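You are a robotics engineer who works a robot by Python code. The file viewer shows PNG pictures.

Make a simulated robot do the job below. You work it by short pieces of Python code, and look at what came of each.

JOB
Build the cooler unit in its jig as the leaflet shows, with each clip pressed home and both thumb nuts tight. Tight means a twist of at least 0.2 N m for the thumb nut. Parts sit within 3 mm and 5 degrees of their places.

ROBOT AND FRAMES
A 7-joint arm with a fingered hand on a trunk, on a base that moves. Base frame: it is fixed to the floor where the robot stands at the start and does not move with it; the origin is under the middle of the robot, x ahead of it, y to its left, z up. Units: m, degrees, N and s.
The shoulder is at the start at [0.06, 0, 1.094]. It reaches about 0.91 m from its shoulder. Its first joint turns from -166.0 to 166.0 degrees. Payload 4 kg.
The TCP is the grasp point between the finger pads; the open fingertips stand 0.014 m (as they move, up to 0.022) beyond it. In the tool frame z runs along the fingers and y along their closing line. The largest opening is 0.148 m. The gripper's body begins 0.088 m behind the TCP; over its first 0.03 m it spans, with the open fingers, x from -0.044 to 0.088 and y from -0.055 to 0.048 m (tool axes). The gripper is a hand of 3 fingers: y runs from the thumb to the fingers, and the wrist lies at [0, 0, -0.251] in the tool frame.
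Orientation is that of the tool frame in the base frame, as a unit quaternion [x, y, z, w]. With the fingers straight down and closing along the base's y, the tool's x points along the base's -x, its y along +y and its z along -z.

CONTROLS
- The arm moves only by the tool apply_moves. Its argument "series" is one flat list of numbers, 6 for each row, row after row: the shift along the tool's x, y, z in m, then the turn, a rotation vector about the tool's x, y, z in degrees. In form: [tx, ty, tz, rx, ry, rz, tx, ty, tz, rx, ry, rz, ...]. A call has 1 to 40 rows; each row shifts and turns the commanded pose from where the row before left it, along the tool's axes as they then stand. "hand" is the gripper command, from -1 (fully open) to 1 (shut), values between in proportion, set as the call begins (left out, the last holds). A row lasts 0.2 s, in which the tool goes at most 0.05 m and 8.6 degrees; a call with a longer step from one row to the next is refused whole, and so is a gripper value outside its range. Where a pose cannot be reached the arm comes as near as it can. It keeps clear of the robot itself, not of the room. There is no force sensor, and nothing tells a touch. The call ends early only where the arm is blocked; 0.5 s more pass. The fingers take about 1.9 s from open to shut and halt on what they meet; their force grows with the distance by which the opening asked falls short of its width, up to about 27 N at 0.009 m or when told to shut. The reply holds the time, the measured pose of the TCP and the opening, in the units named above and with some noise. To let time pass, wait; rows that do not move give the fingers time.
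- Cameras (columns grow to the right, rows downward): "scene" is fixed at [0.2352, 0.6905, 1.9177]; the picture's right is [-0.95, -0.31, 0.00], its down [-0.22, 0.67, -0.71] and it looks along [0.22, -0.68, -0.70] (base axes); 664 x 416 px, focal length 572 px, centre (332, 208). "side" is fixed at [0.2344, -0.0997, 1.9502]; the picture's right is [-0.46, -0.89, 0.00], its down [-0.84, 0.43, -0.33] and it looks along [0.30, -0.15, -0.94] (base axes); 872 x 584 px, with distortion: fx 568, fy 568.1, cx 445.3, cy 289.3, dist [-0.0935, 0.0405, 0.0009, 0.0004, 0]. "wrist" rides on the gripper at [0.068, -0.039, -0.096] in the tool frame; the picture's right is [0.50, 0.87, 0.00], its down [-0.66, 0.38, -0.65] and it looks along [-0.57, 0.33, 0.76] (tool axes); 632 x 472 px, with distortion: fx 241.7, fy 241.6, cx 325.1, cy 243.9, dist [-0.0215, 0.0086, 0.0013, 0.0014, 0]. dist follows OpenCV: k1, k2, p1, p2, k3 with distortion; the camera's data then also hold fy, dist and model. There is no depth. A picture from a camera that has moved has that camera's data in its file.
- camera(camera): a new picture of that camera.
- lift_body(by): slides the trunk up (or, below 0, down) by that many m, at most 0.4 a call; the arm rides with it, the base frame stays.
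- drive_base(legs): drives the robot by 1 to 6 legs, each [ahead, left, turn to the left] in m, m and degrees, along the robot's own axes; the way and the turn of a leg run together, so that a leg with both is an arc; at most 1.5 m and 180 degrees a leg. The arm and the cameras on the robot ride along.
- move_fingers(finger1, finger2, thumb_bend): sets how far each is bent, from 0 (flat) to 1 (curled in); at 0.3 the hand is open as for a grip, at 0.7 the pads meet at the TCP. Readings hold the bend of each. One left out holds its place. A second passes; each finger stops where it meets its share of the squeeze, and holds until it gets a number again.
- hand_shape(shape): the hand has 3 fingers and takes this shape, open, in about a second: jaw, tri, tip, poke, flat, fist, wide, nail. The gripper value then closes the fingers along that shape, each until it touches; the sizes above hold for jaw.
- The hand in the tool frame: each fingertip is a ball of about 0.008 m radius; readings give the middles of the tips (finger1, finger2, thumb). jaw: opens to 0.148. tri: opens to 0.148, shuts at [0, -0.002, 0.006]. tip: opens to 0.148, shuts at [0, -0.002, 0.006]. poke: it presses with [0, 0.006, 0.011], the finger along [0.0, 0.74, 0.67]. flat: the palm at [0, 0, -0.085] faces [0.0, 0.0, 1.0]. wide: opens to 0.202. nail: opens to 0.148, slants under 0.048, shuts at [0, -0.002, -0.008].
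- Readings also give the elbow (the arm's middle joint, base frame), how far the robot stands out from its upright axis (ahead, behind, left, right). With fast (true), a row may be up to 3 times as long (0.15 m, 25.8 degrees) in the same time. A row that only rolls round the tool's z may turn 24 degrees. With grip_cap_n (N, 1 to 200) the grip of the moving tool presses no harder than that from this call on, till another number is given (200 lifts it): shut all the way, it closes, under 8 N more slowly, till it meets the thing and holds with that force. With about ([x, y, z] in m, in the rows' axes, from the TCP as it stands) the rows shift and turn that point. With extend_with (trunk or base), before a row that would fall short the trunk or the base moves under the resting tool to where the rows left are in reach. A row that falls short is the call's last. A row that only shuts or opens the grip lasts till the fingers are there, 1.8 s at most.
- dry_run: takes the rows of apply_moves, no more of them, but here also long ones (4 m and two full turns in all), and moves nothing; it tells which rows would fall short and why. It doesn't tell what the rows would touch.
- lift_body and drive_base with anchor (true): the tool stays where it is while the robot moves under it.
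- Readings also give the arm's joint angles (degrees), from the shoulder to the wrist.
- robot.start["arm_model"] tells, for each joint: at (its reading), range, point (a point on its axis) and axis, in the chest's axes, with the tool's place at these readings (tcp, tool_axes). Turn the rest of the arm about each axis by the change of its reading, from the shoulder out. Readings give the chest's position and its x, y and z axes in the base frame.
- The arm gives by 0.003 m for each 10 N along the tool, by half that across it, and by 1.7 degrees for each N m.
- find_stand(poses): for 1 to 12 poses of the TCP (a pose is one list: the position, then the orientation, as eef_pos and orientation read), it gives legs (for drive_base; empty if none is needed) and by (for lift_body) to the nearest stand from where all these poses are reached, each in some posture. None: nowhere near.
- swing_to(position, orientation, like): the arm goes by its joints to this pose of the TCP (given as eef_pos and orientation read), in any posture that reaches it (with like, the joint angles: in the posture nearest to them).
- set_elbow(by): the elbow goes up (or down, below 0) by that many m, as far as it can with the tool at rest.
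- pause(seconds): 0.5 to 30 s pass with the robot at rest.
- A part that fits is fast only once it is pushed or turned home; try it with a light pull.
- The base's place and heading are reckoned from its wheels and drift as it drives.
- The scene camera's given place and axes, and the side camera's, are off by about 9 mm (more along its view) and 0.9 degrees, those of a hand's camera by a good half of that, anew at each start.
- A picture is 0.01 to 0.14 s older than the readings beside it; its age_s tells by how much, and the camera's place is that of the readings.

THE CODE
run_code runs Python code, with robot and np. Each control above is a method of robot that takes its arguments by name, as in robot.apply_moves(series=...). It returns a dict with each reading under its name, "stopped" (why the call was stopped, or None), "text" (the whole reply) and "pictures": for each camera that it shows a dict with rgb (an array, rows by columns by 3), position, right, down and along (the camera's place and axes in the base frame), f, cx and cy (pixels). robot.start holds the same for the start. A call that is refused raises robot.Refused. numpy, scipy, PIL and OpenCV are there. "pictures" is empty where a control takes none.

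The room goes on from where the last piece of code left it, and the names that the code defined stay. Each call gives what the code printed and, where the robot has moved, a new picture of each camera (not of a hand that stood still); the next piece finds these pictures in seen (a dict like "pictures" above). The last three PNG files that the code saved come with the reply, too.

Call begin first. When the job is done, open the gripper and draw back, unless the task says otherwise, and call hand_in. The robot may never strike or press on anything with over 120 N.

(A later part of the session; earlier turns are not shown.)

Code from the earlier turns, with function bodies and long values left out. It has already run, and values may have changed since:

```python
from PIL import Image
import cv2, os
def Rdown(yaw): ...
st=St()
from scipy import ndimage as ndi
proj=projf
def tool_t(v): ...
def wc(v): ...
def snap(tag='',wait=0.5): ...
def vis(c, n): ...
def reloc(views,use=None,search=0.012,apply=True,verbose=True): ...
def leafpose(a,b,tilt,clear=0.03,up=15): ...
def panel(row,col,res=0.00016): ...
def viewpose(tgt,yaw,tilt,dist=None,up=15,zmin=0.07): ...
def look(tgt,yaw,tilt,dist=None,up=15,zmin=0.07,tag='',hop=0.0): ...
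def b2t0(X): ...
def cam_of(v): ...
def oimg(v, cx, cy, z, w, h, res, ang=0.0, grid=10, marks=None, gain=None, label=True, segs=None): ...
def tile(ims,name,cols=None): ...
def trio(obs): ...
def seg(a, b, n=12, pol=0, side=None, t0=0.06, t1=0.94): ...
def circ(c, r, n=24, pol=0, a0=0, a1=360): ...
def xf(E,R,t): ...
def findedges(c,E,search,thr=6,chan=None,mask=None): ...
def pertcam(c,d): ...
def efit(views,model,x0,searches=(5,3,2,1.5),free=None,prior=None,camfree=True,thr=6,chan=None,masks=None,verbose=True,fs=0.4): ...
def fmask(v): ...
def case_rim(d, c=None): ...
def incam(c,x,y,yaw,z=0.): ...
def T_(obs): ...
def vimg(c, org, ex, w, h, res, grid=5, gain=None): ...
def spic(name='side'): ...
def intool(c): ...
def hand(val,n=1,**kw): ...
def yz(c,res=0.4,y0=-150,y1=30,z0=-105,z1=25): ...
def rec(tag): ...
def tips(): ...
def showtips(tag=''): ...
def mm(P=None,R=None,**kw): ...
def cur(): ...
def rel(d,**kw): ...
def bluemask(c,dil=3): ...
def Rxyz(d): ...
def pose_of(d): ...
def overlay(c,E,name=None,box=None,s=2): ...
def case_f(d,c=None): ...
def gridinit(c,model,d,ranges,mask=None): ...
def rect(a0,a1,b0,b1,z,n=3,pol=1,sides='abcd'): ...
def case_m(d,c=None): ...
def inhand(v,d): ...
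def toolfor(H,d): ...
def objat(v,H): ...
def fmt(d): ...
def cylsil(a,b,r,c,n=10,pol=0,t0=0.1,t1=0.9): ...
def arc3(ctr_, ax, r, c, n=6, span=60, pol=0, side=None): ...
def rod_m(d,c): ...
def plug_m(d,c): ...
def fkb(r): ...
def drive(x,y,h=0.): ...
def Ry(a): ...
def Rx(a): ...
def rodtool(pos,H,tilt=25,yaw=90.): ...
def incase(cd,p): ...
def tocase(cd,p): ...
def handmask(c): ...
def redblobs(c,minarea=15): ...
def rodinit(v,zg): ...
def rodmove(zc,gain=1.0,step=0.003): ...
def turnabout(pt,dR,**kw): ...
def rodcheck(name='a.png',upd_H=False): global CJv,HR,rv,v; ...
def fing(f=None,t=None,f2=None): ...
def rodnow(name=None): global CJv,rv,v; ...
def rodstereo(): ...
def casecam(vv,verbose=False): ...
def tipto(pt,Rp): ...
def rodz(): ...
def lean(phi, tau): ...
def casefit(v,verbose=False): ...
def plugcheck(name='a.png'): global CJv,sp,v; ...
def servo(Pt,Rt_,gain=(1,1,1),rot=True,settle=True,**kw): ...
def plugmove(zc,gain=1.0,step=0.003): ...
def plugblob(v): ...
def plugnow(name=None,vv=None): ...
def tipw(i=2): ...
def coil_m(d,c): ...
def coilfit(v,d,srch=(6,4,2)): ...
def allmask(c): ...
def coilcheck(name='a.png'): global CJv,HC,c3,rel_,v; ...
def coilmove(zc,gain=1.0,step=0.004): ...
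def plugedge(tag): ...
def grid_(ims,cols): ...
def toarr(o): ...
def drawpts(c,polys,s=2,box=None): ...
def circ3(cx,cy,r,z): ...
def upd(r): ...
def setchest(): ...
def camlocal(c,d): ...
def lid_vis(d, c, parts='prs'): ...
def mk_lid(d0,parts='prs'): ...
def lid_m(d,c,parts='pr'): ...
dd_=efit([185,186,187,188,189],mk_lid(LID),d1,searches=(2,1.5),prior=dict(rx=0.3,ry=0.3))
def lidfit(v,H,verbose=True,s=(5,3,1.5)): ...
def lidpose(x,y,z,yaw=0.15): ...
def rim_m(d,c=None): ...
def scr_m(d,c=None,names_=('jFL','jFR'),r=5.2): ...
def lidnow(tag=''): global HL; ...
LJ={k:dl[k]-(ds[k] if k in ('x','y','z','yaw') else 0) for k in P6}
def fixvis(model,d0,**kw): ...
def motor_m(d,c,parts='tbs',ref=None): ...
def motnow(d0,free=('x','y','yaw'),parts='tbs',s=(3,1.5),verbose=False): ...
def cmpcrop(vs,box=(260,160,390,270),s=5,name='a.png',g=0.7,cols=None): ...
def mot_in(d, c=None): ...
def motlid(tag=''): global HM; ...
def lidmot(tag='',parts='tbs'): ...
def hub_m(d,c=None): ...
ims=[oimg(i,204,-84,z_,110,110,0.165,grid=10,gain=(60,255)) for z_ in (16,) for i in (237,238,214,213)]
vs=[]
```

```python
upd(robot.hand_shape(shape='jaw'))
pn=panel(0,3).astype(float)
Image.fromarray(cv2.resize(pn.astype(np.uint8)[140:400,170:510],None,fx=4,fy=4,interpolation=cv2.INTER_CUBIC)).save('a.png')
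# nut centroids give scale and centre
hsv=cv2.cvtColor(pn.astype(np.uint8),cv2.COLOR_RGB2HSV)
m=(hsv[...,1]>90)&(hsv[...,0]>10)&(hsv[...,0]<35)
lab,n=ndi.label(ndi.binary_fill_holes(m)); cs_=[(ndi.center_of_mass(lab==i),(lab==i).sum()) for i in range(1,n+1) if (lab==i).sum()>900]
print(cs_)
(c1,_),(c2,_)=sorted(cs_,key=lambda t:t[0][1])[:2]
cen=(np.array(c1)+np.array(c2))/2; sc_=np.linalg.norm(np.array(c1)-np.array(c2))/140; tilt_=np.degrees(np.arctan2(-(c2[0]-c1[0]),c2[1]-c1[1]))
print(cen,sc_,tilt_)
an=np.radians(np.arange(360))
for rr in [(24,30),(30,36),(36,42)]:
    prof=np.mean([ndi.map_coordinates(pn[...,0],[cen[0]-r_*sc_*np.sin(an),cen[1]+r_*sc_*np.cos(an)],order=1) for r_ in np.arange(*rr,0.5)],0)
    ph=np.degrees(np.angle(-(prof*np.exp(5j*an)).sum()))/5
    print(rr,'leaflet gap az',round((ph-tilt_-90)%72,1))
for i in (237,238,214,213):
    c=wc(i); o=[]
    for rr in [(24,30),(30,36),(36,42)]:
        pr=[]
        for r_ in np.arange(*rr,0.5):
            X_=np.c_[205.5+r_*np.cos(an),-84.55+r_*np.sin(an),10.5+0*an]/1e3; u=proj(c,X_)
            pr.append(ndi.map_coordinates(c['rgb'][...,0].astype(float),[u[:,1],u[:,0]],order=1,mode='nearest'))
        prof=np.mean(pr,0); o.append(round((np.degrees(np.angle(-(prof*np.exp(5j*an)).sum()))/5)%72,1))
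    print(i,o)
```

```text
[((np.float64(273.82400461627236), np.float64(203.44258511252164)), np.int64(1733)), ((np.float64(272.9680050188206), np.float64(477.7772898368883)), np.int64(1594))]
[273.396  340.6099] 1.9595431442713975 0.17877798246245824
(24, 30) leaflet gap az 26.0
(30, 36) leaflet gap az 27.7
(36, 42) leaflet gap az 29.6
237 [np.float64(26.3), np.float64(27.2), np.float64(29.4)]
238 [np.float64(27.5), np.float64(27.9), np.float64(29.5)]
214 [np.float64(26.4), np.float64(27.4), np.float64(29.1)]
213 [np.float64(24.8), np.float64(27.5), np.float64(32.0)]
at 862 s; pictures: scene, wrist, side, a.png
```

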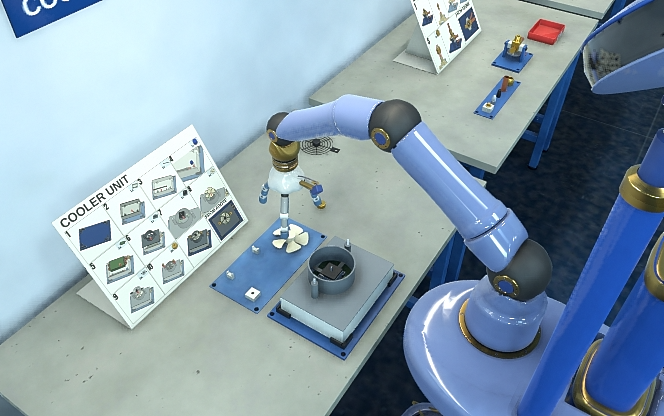

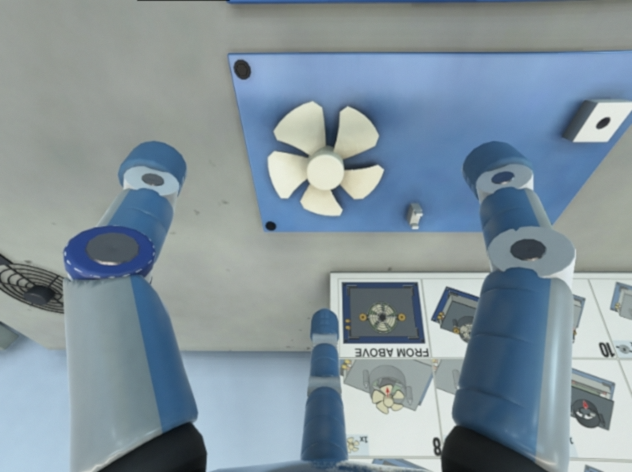

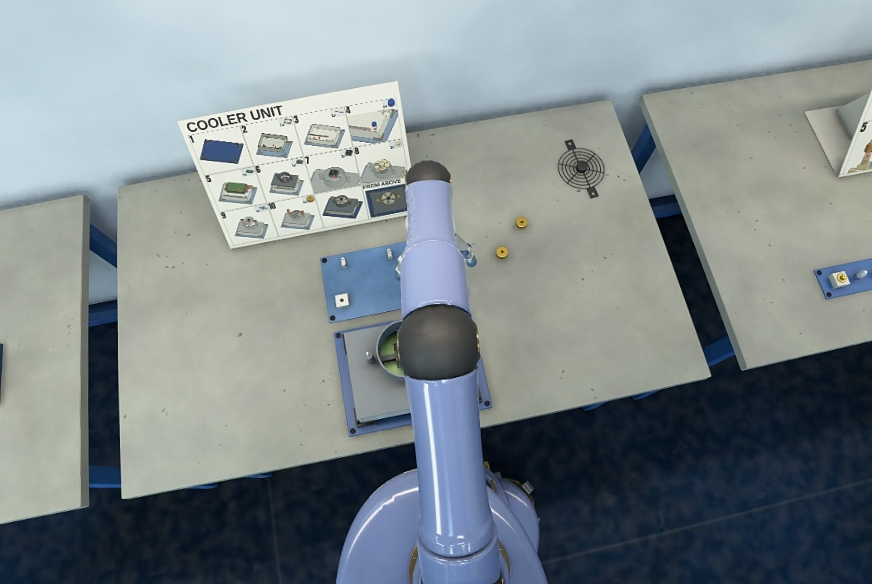

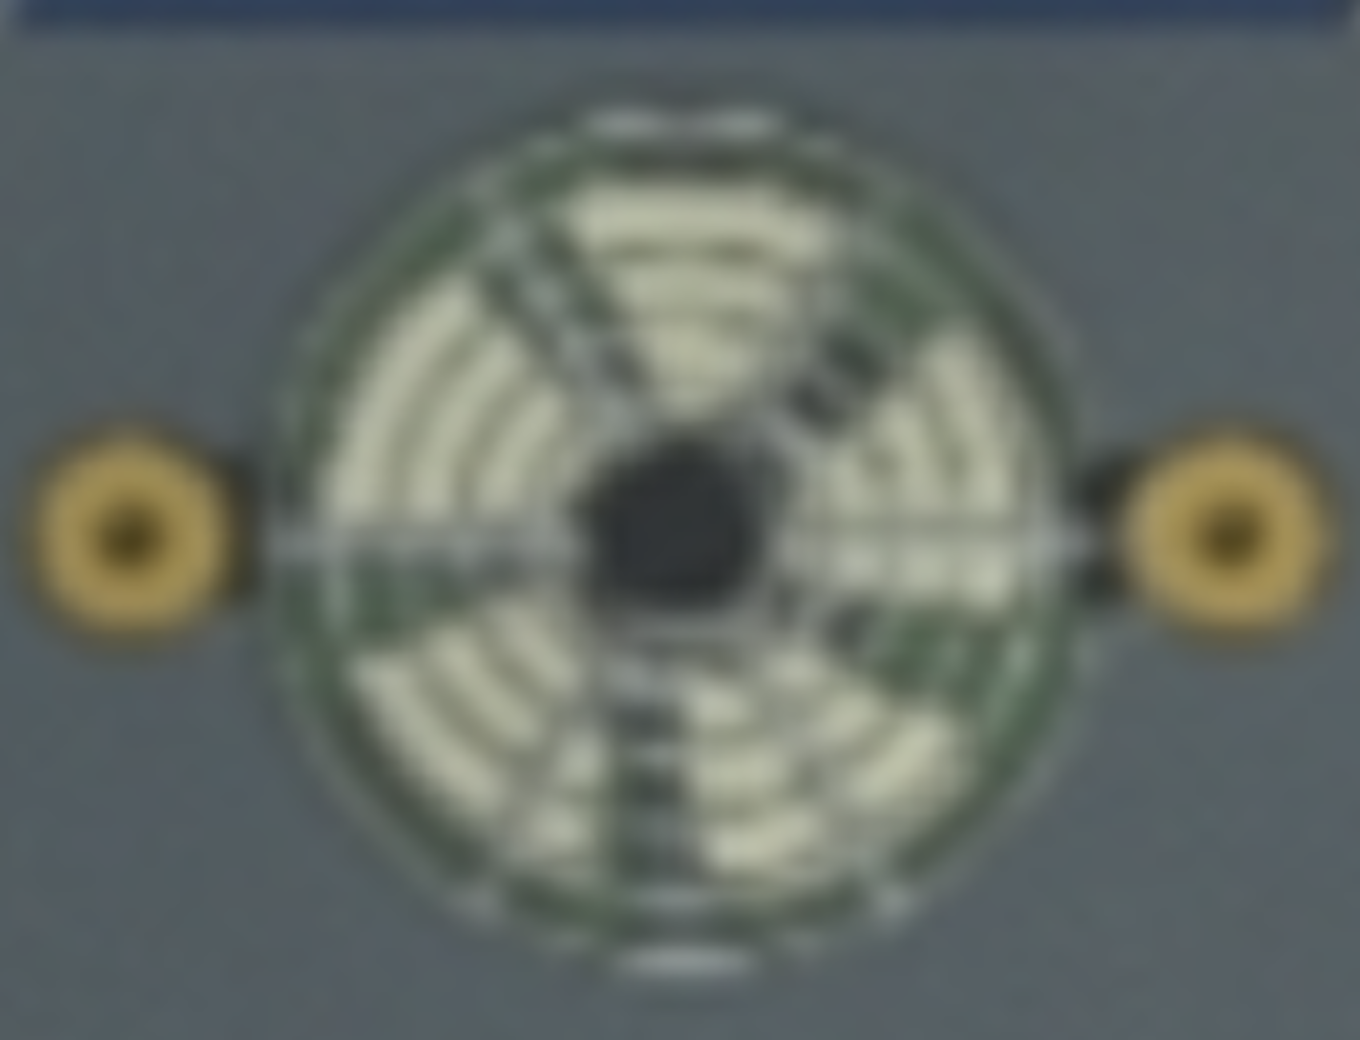

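```python
for pts_ in ([(201.3,-42),(202.7,-41.5),(202,-42.5),(202,-41.5)],[(205.7,-37.2),(207,-36),(206.7,-37.5),(206,-36.2)],[(229.8,-51),(235,-46.5),(233.3,-55),(234.5,-50.5)],[(230.7,-58.5),(235.4,-54),(234,-62.5),(235,-58.3)]):
    X_,e=trio([(i,p[0],p[1],16) for i,p in zip((237,238,214,213),pts_)]); q_=X_-[205.5,-84.55,4]
    print(X_, 'r',np.hypot(*q_[:2]).round(1),'a',(np.degrees(np.arctan2(q_[1],q_[0]))-72).round(1),'z',q_[2].round(1))
FG=dict(rh=14.75,zh=19.6,aH=17.5,bH=0.3,cH=0.0,zH=11.3,aL=-27.,bL=-0.1,zL=1.5,R=48.,zT0=10.5,zT1=1.5)
def fan_m(d,c=None,parts='hHTL',ks=range(5)):
    g=dict(FG); g.update({k:d[k] for k in d if k in FG}); E=[]
    def pl(r,a,z): a=np.radians(a); return np.array([r*np.cos(a),r*np.sin(a),z])
    if 'h' in parts: E.append(circ([0,0,g['zh']],g['rh'],n=40,pol=0))
    for k in ks:
        o=72*k
        if 'H' in parts:
            f=lambda r: pl(r,o+g['aH']+g['bH']*(r-30)+g['cH']*(r-30)**2/100,g['zH'])
            for r in np.arange(23,42,2.0): E.append(seg(f(r-0.5),f(r+0.5),n=1,side=pl(1,o+g['aH']-90,0),pol=1,t0=0.5,t1=0.5))
        if 'L' in parts:
            f=lambda r: pl(r,o+g['aL']+g['bL']*(r-30),g['zL'])
            for r in np.arange(31,42,2.0): E.append(seg(f(r-0.5),f(r+0.5),n=1,side=pl(1,o+g['aL']+90,0),pol=1,t0=0.5,t1=0.5))
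        if 'T' in parts:
            f=lambda a: pl(g['R'],o+a,g['zT1']+(g['zT0']-g['zT1'])*(a+23)/40)
            for a in np.arange(-20,15,3.5): E.append(seg(f(a-0.5),f(a+0.5),n=1,side=-pl(1,o+a,0),pol=1,t0=0.5,t1=0.5))
    return xf(np.vstack(E),*pose_of(d))
FAN=dict(x=205.5,y=-84.55,z=4,rx=0,ry=0,yaw=0)
d1=dict(FAN); d1.update(FG)
dd_=efit([237,238,214,213],fan_m,d1,searches=(4,2.5,1.5),free=['x','y']+list(FG),chan=0)
ims=[]
for i in (237,238):
    c=wc(i); u=np.array(proj(c,np.array([0.205,-0.083,0.012]))).ravel().astype(int)
    ims.append(overlay(i,fan_m(dd_),box=(u[0]-85,u[1]-75,u[0]+85,u[1]+75),s=4))
tile(ims,'a.png',cols=2)
```

```text
[202.4 -41.6  14.8] r 43.1 a 22.1 z 10.8
[206.9 -36.4  14.4] r 48.2 a 16.3 z 10.4
[238.  -49.5   6.4] r 47.8 a -24.8 z 2.4
[238.6 -57.6   6.6] r 42.7 a -32.8 z 2.6
Traceback (most recent call last):
  File "code137", line 23, in <module>
    dd_=efit([237,238,214,213],fan_m,d1,searches=(4,2.5,1.5),free=['x','y']+list(FG),chan=0)
  File "code24", line 44, in efit
    d=par(z); ob=[findedges(c,model(d,c0),sr,thr,chan,None if masks is None else masks[i]) for i,(c,c0) in enumerate(zip(cs(z),cams))]
                  ~~~~~~~~~^^^^^^^^^^^^^^^^^^^^^^^^^^^^^^^^^^^^^^^^^^^^^^^^^^^^^^^^^^^^^^^
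  File "code24", line 23, in findedges
    if chan is not None: img=np.repeat((img@np.array(chan,np.float32))[...,None],3,2)
                                        ~~~^~~~~~~~~~~~~~~~~~~~~~~~~~
ValueError: matmul: Input operand 1 does not have enough dimensions (has 0, gufunc core with signature (n?,k),(k,m?)->(n?,m?) requires 1)
at 862 s; pictures: none, as the robot has not moved
```

```python
FG.update(aH=18.,bH=0.3,zH=11.0,aL=-33.,bL=0.0,zL=2.3,zT0=10.4,zT1=2.4)
d1=dict(FAN); d1.update(FG)
dd_=efit([237,238,214,213],fan_m,d1,searches=(4,2.5,1.5),free=['x','y']+list(FG),chan=[1,0,0])
ims=[]
for i in (237,238):
    c=wc(i); u=np.array(proj(c,np.array([0.205,-0.083,0.012]))).ravel().astype(int)
    ims.append(overlay(i,fan_m(dd_),box=(u[0]-85,u[1]-75,u[0]+85,u[1]+75),s=4))
tile(ims,'a.png',cols=2)
```

```text
{'x': (205.28, 0.34), 'y': (-84.37, 0.28), 'rh': (14.74, 0.08), 'zh': (19.69, 0.7), 'aH': (17.18, 0.1), 'bH': (0.38, 0.01), 'cH': (-0.07, 0.19), 'zH': (10.42, 0.74), 'aL': (-35.47, 0.16), 'bL': (0.18, 0.02), 'zL': (2.07, 0.78), 'R': (47.98, 0.23), 'zT0': (10.89, 0.76), 'zT1': (2.57, 0.79)} [(237, 166, 0.09), (238, 169, 0.12), (214, 170, 0.09), (213, 91, 0.13)]
at 862 s; pictures: a.png
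```

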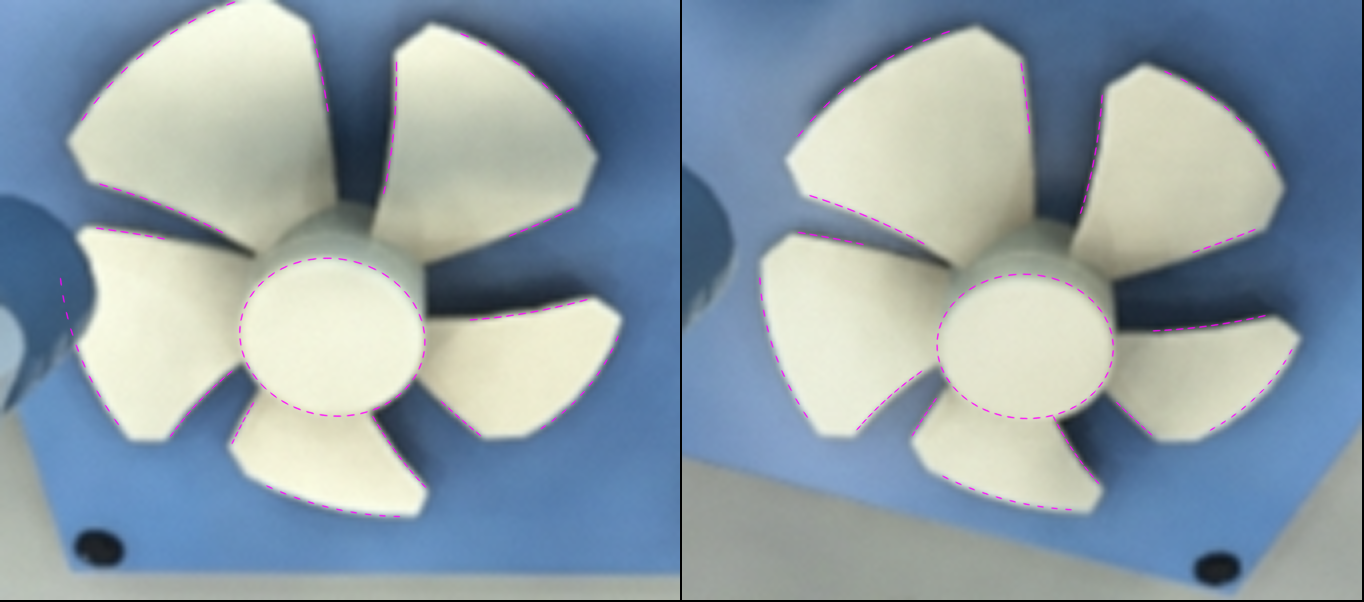

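```python
FG.update({k:dd_[k] for k in FG}); FAN=dict(x=205.3,y=-84.4,z=4,rx=0,ry=0,yaw=0)
Rg=Rdown(-29)
hand(0.45,n=2); showtips()
mm([205.3,-84.4,60],Rg); mm([205.3,-84.4,34],Rg,step=0.008)
def fingmask(c):
    a=c['rgb'].astype(int); return ~ndi.binary_dilation((a[...,2]-a[...,0]>25)&(a[...,0]<0),iterations=1)
def fanfit(v,d0,free=('x','y','z','rx','ry','yaw'),s=(4,2.5,1.5),verbose=False,prior=None):
    return efit([v['id']],fan_m,dict(d0),searches=s,free=list(free),chan=[1,0,0],camfree=False,verbose=verbose,prior=prior)
v=snap('fan pre'); d=fanfit(v,FAN,verbose=True,prior=dict(rx=0.5,ry=0.5)); p,R=tool_t(v); print((p*1000).round(1)); showtips()
overlay(v['id'],fan_m(d),'a.png',box=(200,130,450,310),s=5)
```

```text
w 0.0407 r [26.5 27.7 28. ] tips [[22.6, 13.8, 5.8], [-24.1, 13.7, 6.1], [-0.6, -28.0, 6.5]]
 t 866.1 pos [205.4 -84.9  60.8] err [ 0.1 -0.5  0.8] rot [ 0.01  0.07 -0.14] w 0.0409 q [4.9, 55.8, -2.1, 72.1, 2.2, 52.2, -69.0] chest 1.1431
 t 867.2 pos [205.1 -84.3  33.8] err [-0.2  0.1 -0.2] rot [ 0.06  0.15 -0.19] w 0.0409 q [5.0, 58.7, -1.9, 71.7, 2.2, 49.8, -68.9] chest 1.1431
{'x': (205.49, 0.12), 'y': (-84.67, 0.06), 'z': (4.53, 0.16), 'rx': (-0.07, 0.2), 'ry': (-0.04, 0.19), 'yaw': (-0.04, 0.1)} [(243, 135, 0.14)]
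[205.3 -84.5  34.4]
 w 0.0409 r [27.3 27.7 28. ] tips [[23.9, 13.2, 6.4], [-24.1, 13.7, 6.1], [-0.6, -28.0, 6.5]]
at 868 s; pictures: scene, wrist, side, a.png
```

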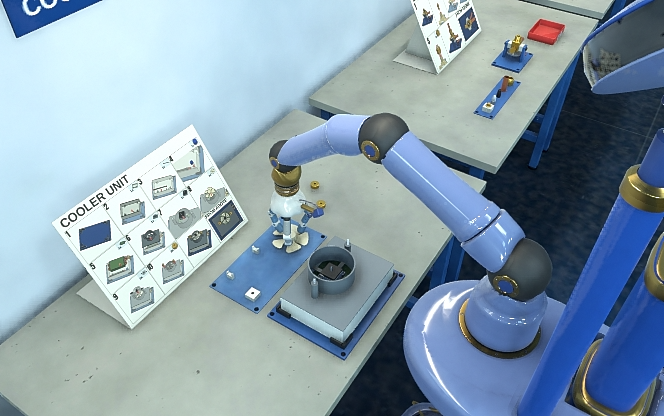

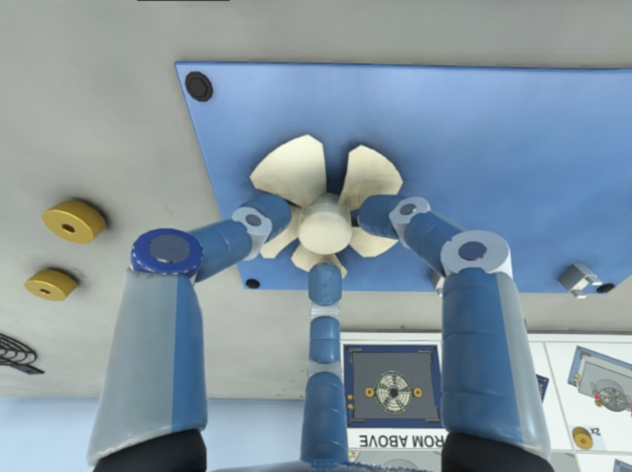

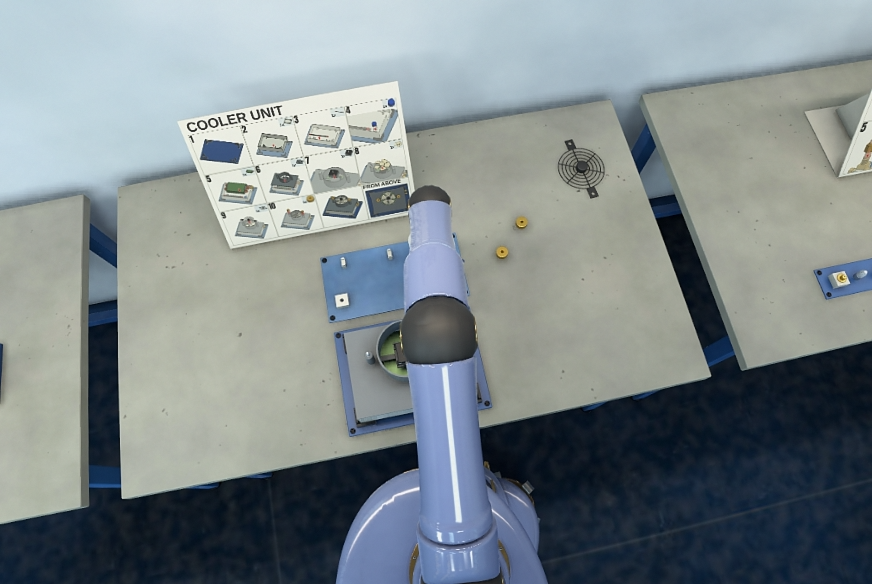

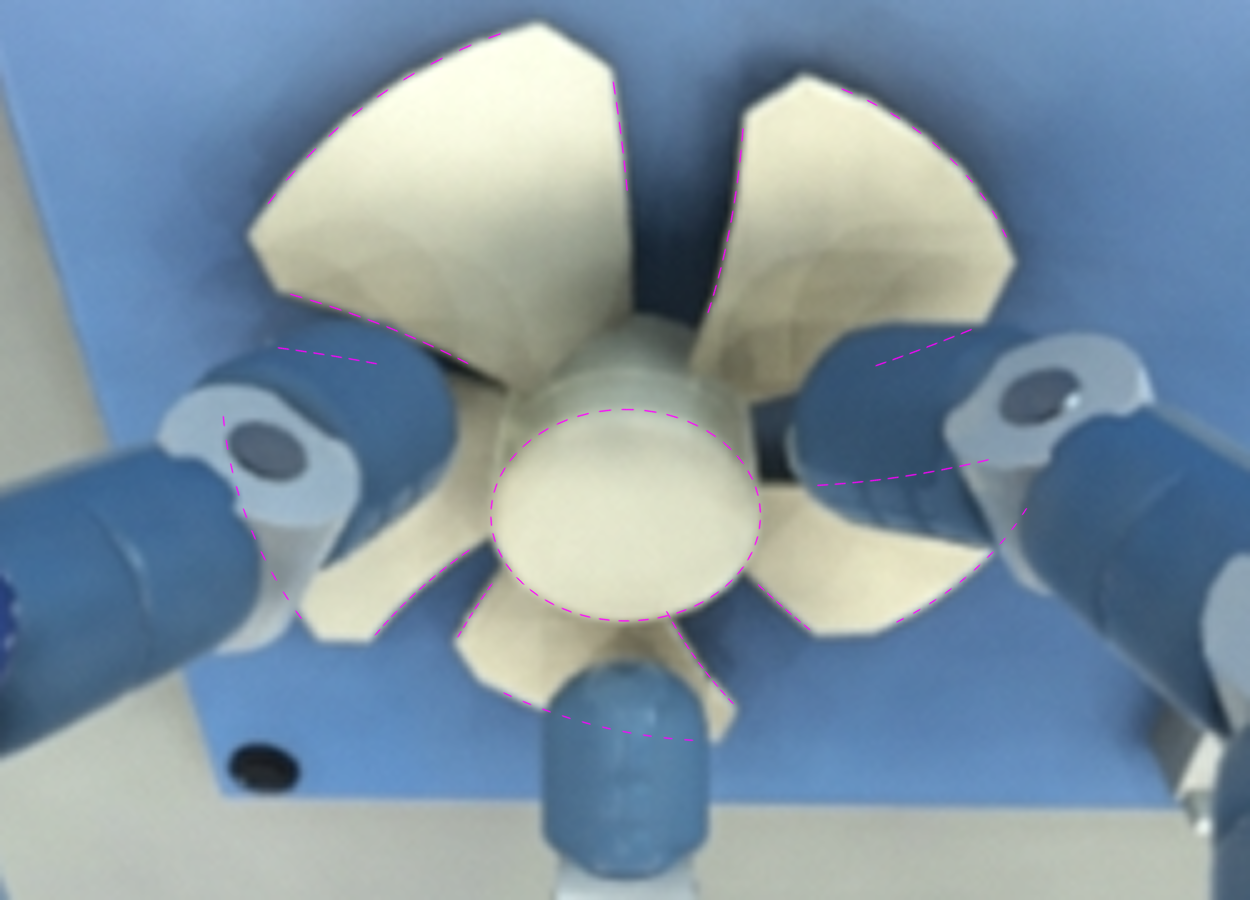

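```python
def fannow(d0,tag='',**kw):
    v=snap(tag); d=fanfit(v,d0,**kw); p,R=tool_t(v); H=inhand(v,d)
    print('fan',fmt(d),'tcp',(p*1000).round(1),'inhand',H[1].round(2)); return v,d,H
for dz_ in (-4.5,-1.5,-1.2):
    rel([0,0,dz_],step=0.0015); v,d,H=fannow(FAN)
    if max(abs(d['rx']),abs(d['ry']))>0.8: break
showtips()
```

```text
t 868.5 pos [206.2 -84.3  30.5] err [0.9 0.1 1. ] rot [ 0.03  0.   -0.19] w 0.0409 q [5.0, 59.1, -1.9, 71.5, 2.2, 49.4, -68.9] chest 1.1431
fan {'x': 205.57, 'y': -84.47, 'z': 4.29, 'rx': 0.27, 'ry': -0.08, 'yaw': 0.09} tcp [205.4 -84.3  29.8] inhand [-0.24 -0.1  25.55]
 t 869.3 pos [205.9 -84.5  29.8] err [ 0.6 -0.1  1.8] rot [-0.02  0.08 -0.21] w 0.0409 q [5.0, 59.2, -1.9, 71.5, 2.1, 49.4, -68.8] chest 1.1431
fan {'x': 205.7, 'y': -84.41, 'z': 4.18, 'rx': 0.31, 'ry': 0.04, 'yaw': 0.21} tcp [205.6 -84.3  29.6] inhand [-0.14 -0.05 25.38]
 t 870.2 pos [206.3 -84.5  29.8] err [ 1.  -0.1  3. ] rot [-0.12  0.01 -0.18] w 0.0409 q [4.9, 59.2, -2.0, 71.5, 2.1, 49.3, -68.8] chest 1.1431
fan {'x': 205.87, 'y': -84.72, 'z': 4.13, 'rx': 0.09, 'ry': 0.1, 'yaw': 0.05} tcp [205.8 -84.5  29.6] inhand [-0.16 -0.11 25.47]
 w 0.0405 r [27.3 27.7 28. ] tips [[23.9, 13.2, 6.4], [-24.1, 13.7, 6.1], [-0.6, -28.0, 6.5]]
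at 871 s; pictures: scene, wrist, side
```

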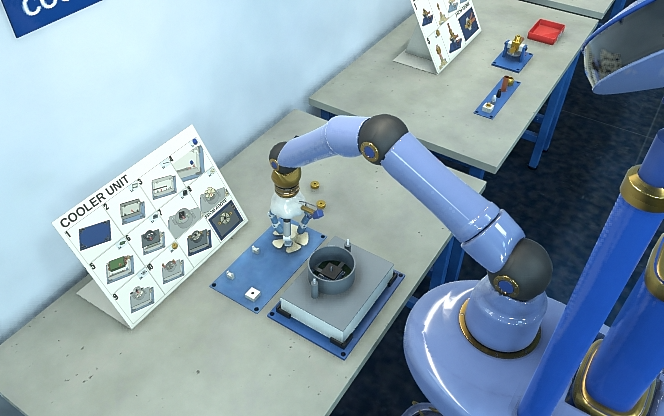

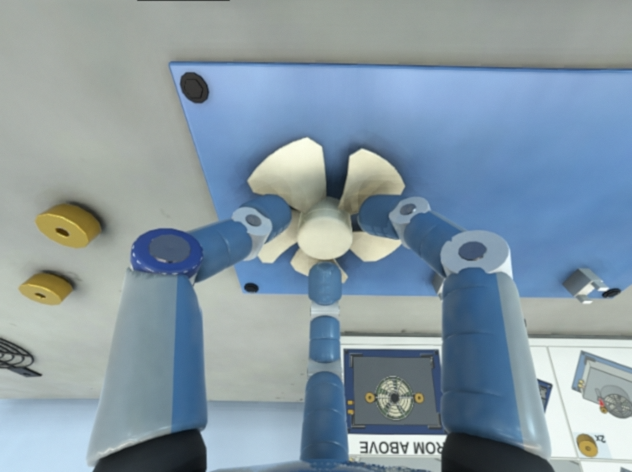

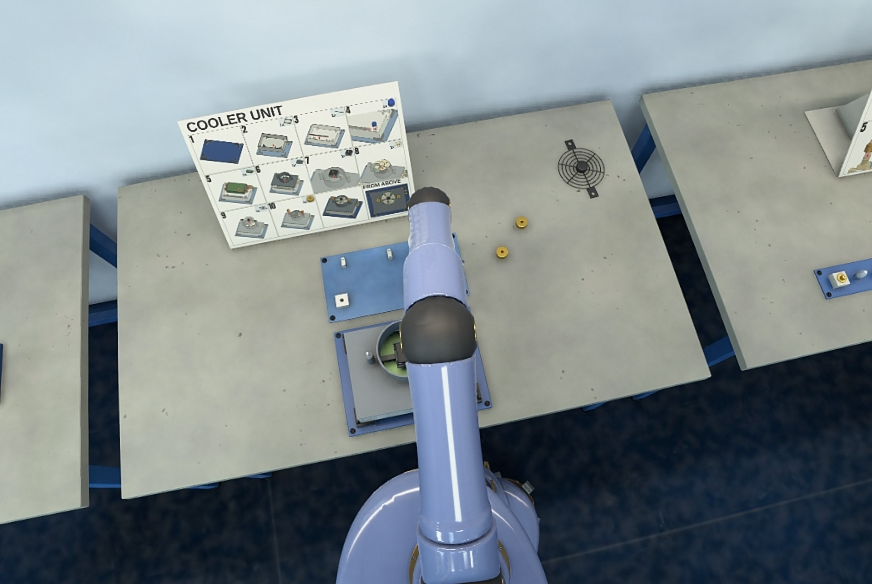

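```python
rel([-0.3,0,2.0],step=0.001)
hand(1.0,n=2,grip_cap_n=5); showtips()
v,d,H=fannow(FAN)
rel([0,0,5],step=0.0015); showtips()
v,d,H=fannow(objat(v,H))
v,d,H=fannow(objat(v,H))
overlay(v['id'],fan_m(d),'a.png',box=(200,130,450,310),s=5)
```

```text
t 871.5 pos [206.  -83.7  29.8] err [1.  0.7 1. ] rot [-0.02  0.08 -0.17] w 0.0406 q [4.9, 59.2, -1.9, 71.5, 2.1, 49.4, -68.8] chest 1.143
 w 0.0221 r [21.3 21.3 19.8] tips [[18.6, 10.3, 5.4], [-18.9, 9.9, 7.1], [0.3, -19.8, 7.3]]
fan {'x': 204.72, 'y': -84.3, 'z': 3.94, 'rx': 0.05, 'ry': 0.1, 'yaw': 1.37} tcp [204.9 -84.6  29.8] inhand [ 0.33  0.15 25.91]
 t 874.1 pos [205.5 -84.3  35.2] err [0.5 0.1 1.4] rot [-0.    0.08 -0.25] w 0.0242 q [5.0, 58.6, -1.9, 71.7, 2.1, 49.8, -68.8] chest 1.1431
 w 0.0242 r [20.7 20.2 20. ] tips [[17.8, 10.6, 6.2], [-17.7, 9.8, 6.1], [-0.2, -20.0, 5.9]]
fan {'x': 204.88, 'y': -84.23, 'z': 8.8, 'rx': -0.24, 'ry': 0.03, 'yaw': 1.44} tcp [205.3 -84.5  34.8] inhand [ 0.47  0.07 26.02]
fan {'x': 204.73, 'y': -84.22, 'z': 8.83, 'rx': -0.5, 'ry': -0.31, 'yaw': 3.0} tcp [205.3 -84.5  34.8] inhand [ 0.63  0.02 25.97]
at 875 s; pictures: scene, wrist, side, a.png
```

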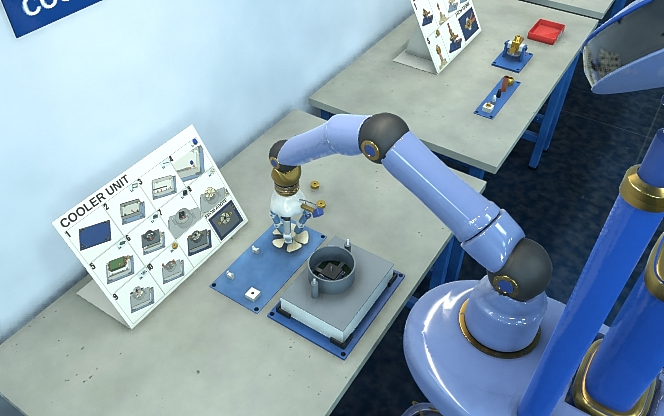

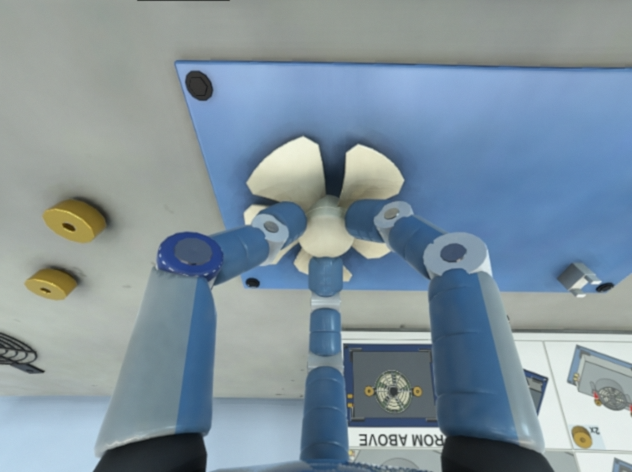

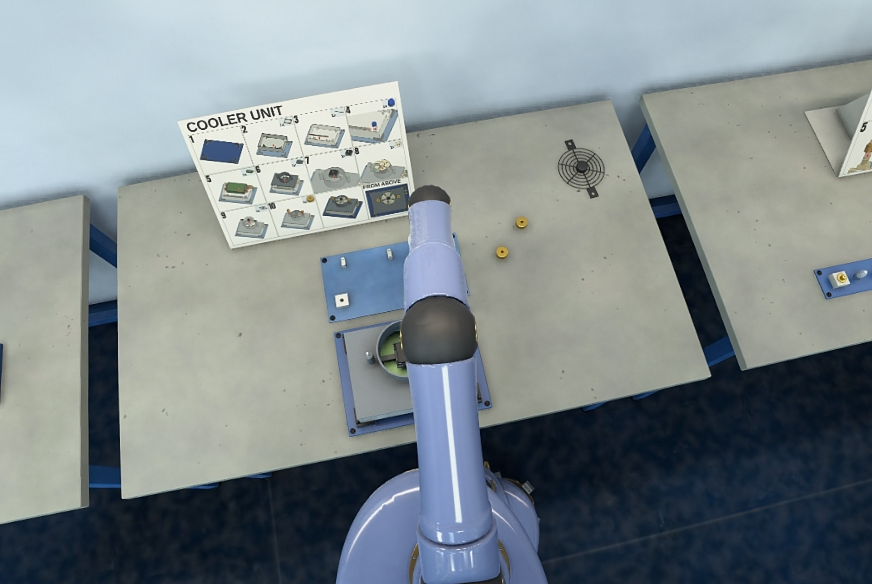

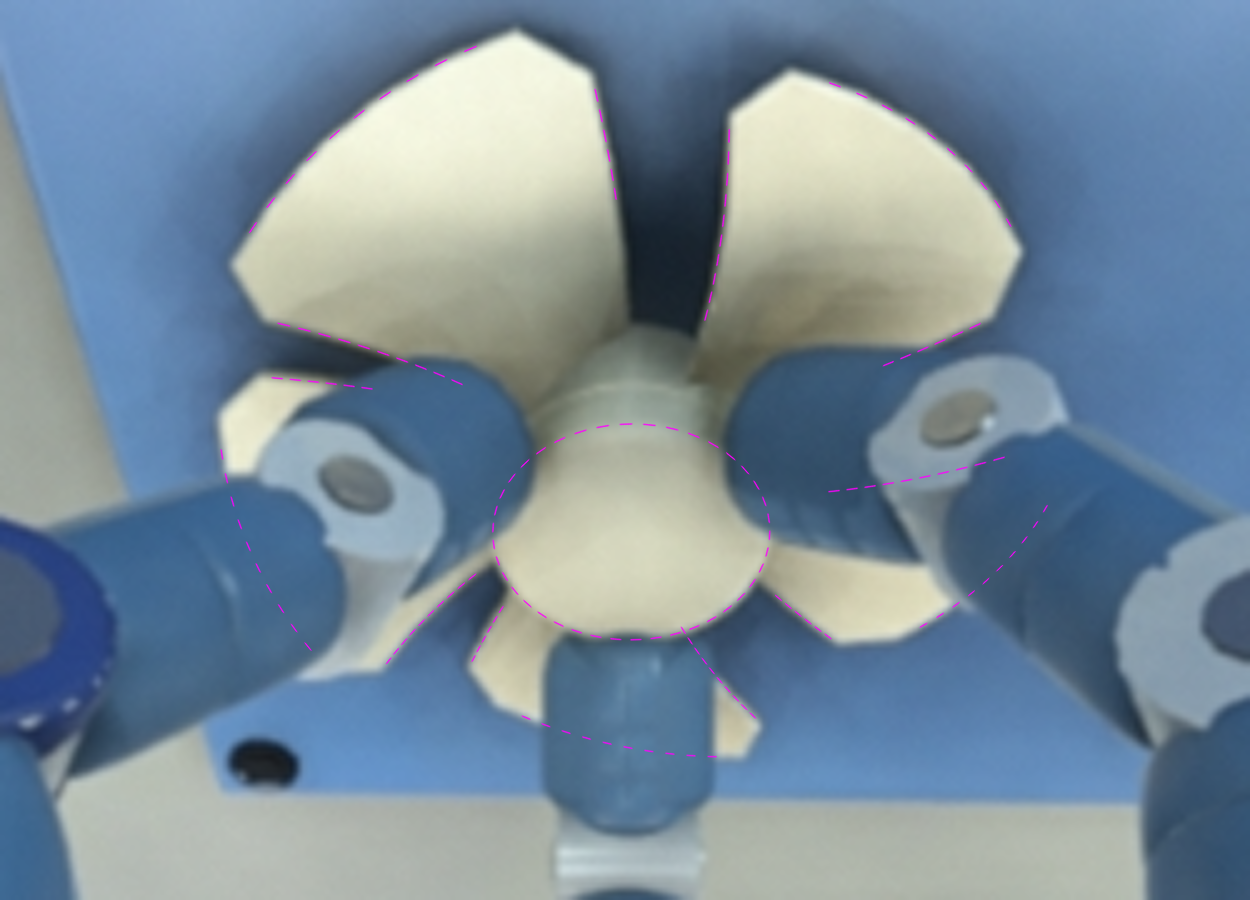

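```python
for i in range(4):
    v,d,H=fannow(objat(v,H),s=(6,4,2.5,1.5)); showtips()
```

```text
fan {'x': 204.73, 'y': -84.23, 'z': 8.84, 'rx': -0.5, 'ry': -0.33, 'yaw': 3.01} tcp [205.3 -84.5  34.8] inhand [ 0.62  0.01 25.96]
 w 0.024 r [20.7 20.1 20. ] tips [[17.8, 10.6, 6.2], [-17.6, 9.8, 5.9], [-0.2, -20.0, 5.9]]
fan {'x': 204.73, 'y': -84.23, 'z': 8.85, 'rx': -0.5, 'ry': -0.34, 'yaw': 3.0} tcp [205.3 -84.5  34.8] inhand [ 0.62  0.   25.95]
 w 0.024 r [20.7 20.1 20. ] tips [[17.8, 10.6, 6.2], [-17.6, 9.8, 5.9], [-0.2, -20.0, 5.9]]
fan {'x': 204.82, 'y': -84.25, 'z': 8.83, 'rx': -0.47, 'ry': -0.2, 'yaw': 1.77} tcp [205.3 -84.4  34.8] inhand [ 0.46 -0.04 25.97]
 w 0.0238 r [20.7 20.1 20. ] tips [[17.8, 10.6, 6.2], [-17.6, 9.8, 5.9], [-0.2, -20.0, 5.9]]
fan {'x': 204.84, 'y': -84.27, 'z': 8.78, 'rx': -0.44, 'ry': -0.23, 'yaw': 1.74} tcp [205.3 -84.5  34.8] inhand [ 0.46 -0.02 26.01]
 w 0.0238 r [20.7 20.1 20. ] tips [[17.8, 10.6, 6.2], [-17.6, 9.8, 5.9], [-0.2, -20.0, 5.9]]
at 877 s; pictures: scene, wrist, side
```

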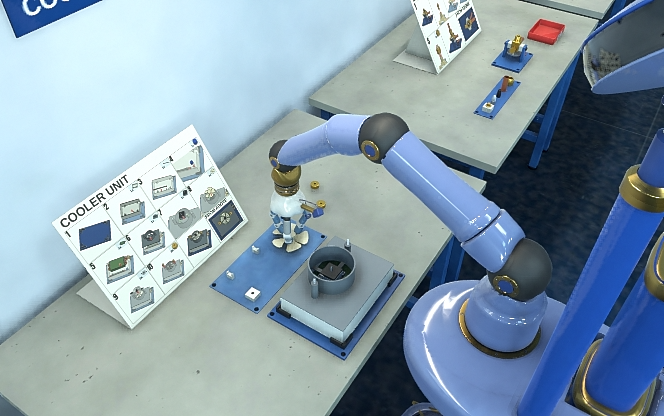

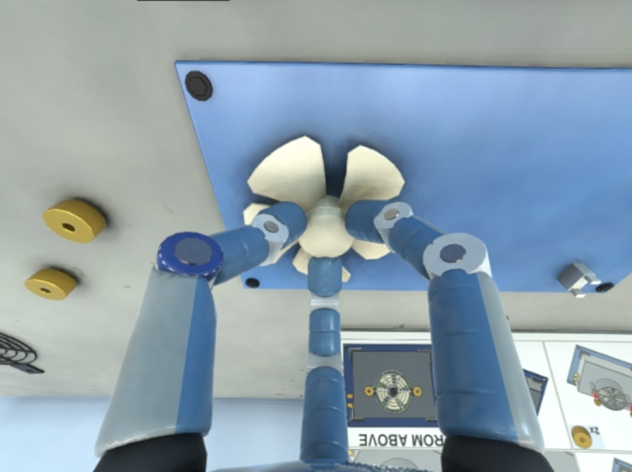

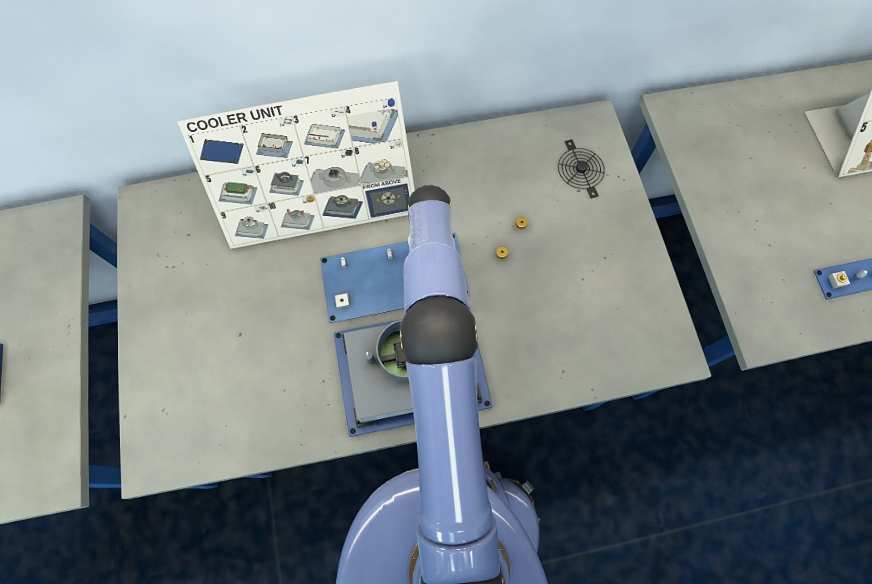

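```python
HF=H
rel([0,0,25],step=0.008)
mm([200,-84,168],Rdown(-30.5),step=0.02)
v,d,HF=fannow(objat(dict(r=st.r,Pc=st.P,Rc=st.R) if False else snap(),HF),s=(6,4,2.5,1.5))
mm([20.0,1.0,168],Rdown(-30.5),step=0.02)
mm([20.0,1.0,140],Rdown(-30.5),step=0.01)
def fanlid(tag=''):
    global HF
    v=snap(tag); d=fanfit(v,objat(v,HF),s=(5,3,1.5)); HF=inhand(v,d)
    dl=efit([v['id']],mk_lid(LJ,'pr'),dict(LJ),searches=(4,2,1.5),camfree=False,verbose=False,prior=dict(rx=0.15,ry=0.15))
    Ro,to=pose_of(dl); pl=Ro.T@(np.array([d['x'],d['y'],d['z']])-to)-[20.05,0,0]
    print('fan vs seat',pl.round(2),'tilt',round(d['rx']-dl['rx'],2),round(d['ry']-dl['ry'],2),'yaw',round(d['yaw']-dl['yaw'],2),'lid',fmt(dl),'inhand',HF[1].round(2))
    return v,d,dl,pl
v,d,dl,pl=fanlid(); showtips()
overlay(v['id'],np.vstack([fan_m(d),lid_m(dl,wc(v))]),'a.png',box=(190,80,460,290),s=5)
```

```text
t 878.3 pos [205.1 -84.1  59.7] err [0.1 0.3 0.9] rot [-0.    0.01 -0.23] w 0.0237 q [3.8, 55.9, -3.9, 72.3, 4.1, 51.9, -70.0] chest 1.1435
 t 880.0 pos [199.6 -82.9 169.8] err [-0.4  1.1  1.8] rot [-0.05 -0.28 -0.32] w 0.0237 q [3.6, 45.1, -4.1, 71.8, 3.3, 62.9, -67.9] chest 1.1435
fan {'x': 199.52, 'y': -82.61, 'z': 142.89, 'rx': -0.41, 'ry': -1.12, 'yaw': 0.23} tcp [199.6 -82.8 169.3] inhand [ 0.26  0.14 26.4 ]
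 t 883.4 pos [ 21.6   2.6 170.4] err [1.6 1.6 2.4] rot [-0.05 -0.09 -0.17] w 0.0242 q [-5.7, 18.2, -2.5, 118.4, 1.1, 43.3, -57.5] chest 1.1435
 t 884.5 pos [ 20.8   1.1 142.1] err [0.8 0.1 2.1] rot [ 0.02  0.18 -0.21] w 0.0242 q [-5.2, 21.6, -2.3, 119.7, 1.4, 38.9, -58.0] chest 1.1435
fan vs seat [-0.91  0.58 52.52] tilt 0.17 0.65 yaw 0.53 lid {'x': 0.69, 'y': 0.94, 'z': 63.6, 'rx': -0.02, 'ry': 0.07, 'yaw': -0.11} inhand [ 0.76 -0.09 25.7 ]
 w 0.0241 r [20.1 20.3 20. ] tips [[17.5, 9.9, 5.9], [-17.1, 11.0, 6.0], [-0.2, -20.0, 5.9]]
at 885 s; pictures: scene, wrist, side, a.png
```

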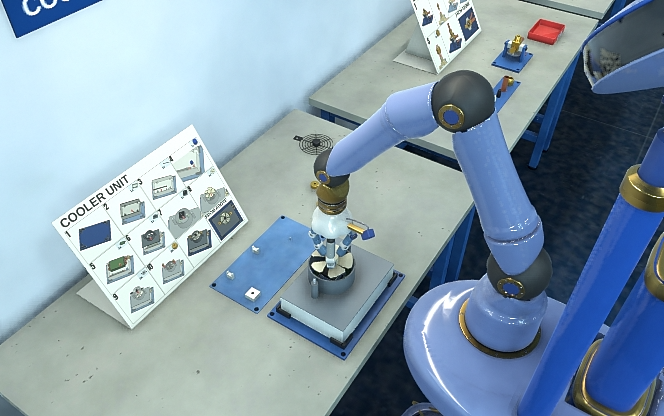

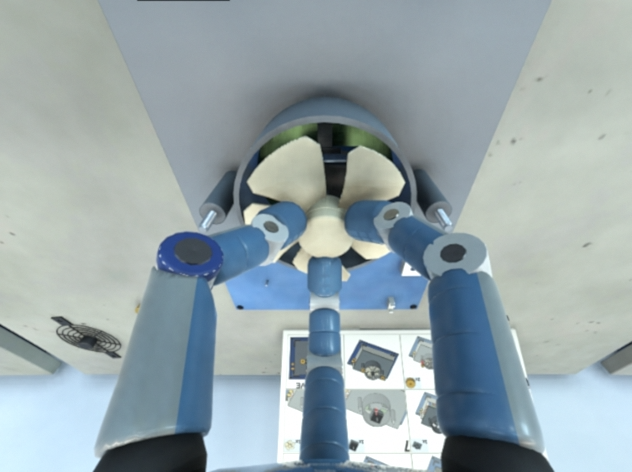

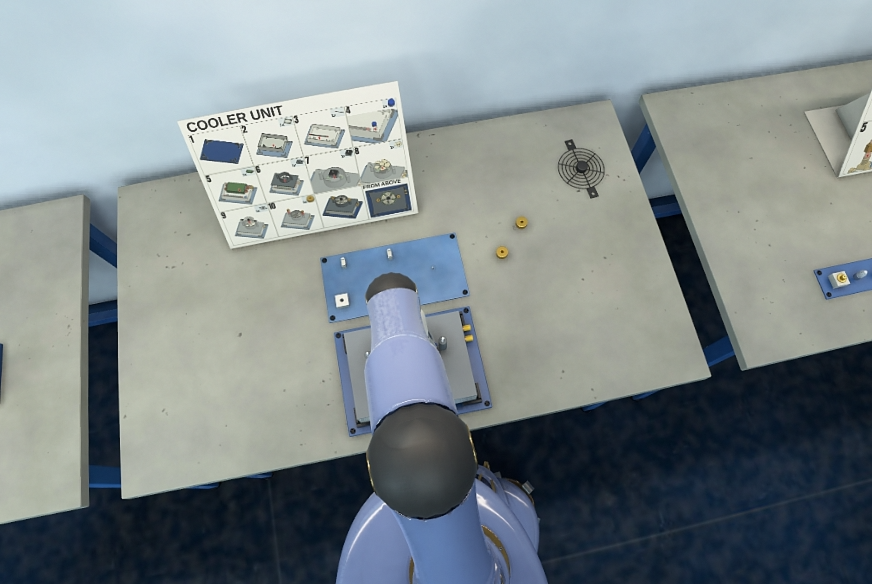

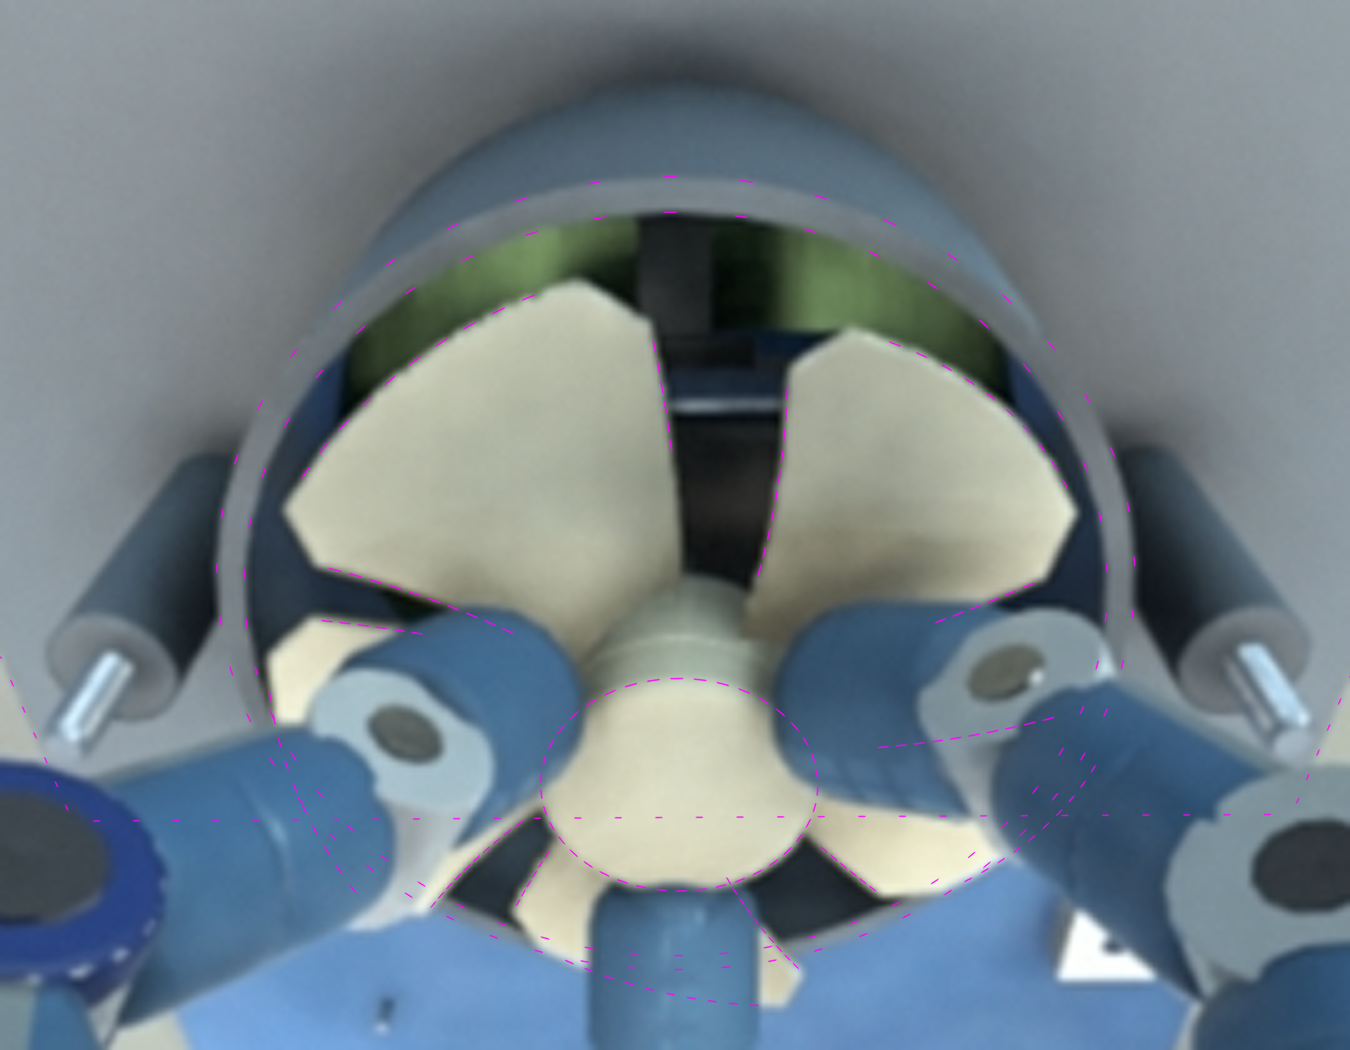

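```python
rel([0.6,-0.5,-15.5],step=0.004)
v,d,dl,pl=fanlid()
if np.hypot(*pl[:2])>0.45:
    rel([-0.7*pl[0],-0.7*pl[1],-(pl[2]-35.5)*0.7],step=0.001)
    v,d,dl,pl=fanlid()
overlay(v['id'],np.vstack([fan_m(d),lid_m(dl,wc(v))]),'a.png',box=(190,80,460,290),s=5)
```

```text
t 886.2 pos [ 22.5   1.7 125.8] err [1.9 1.2 1.3] rot [ 0.03  0.18 -0.13] w 0.0241 q [-5.1, 23.9, -2.1, 119.9, 1.5, 36.4, -58.1] chest 1.1435
fan vs seat [ 1.2   0.53 36.77] tilt 0.13 0.2 yaw 0.6 lid {'x': 0.34, 'y': 1.48, 'z': 63.18, 'rx': 0.0, 'ry': 0.17, 'yaw': -0.13} inhand [ 0.54  0.05 25.92]
 t 887.3 pos [ 20.7  -0.  124.8] err [ 0.9 -0.1  1.2] rot [ 0.02  0.15 -0.21] w 0.0242 q [-4.9, 23.8, -2.1, 120.3, 1.5, 36.1, -58.2] chest 1.1435
fan vs seat [-0.19 -0.43 35.63] tilt 0.21 0.19 yaw 0.64 lid {'x': 0.13, 'y': 1.01, 'z': 63.23, 'rx': -0.02, 'ry': 0.17, 'yaw': -0.2} inhand [ 0.47  0.11 26.02]
at 888 s; pictures: scene, wrist, side, a.png
```

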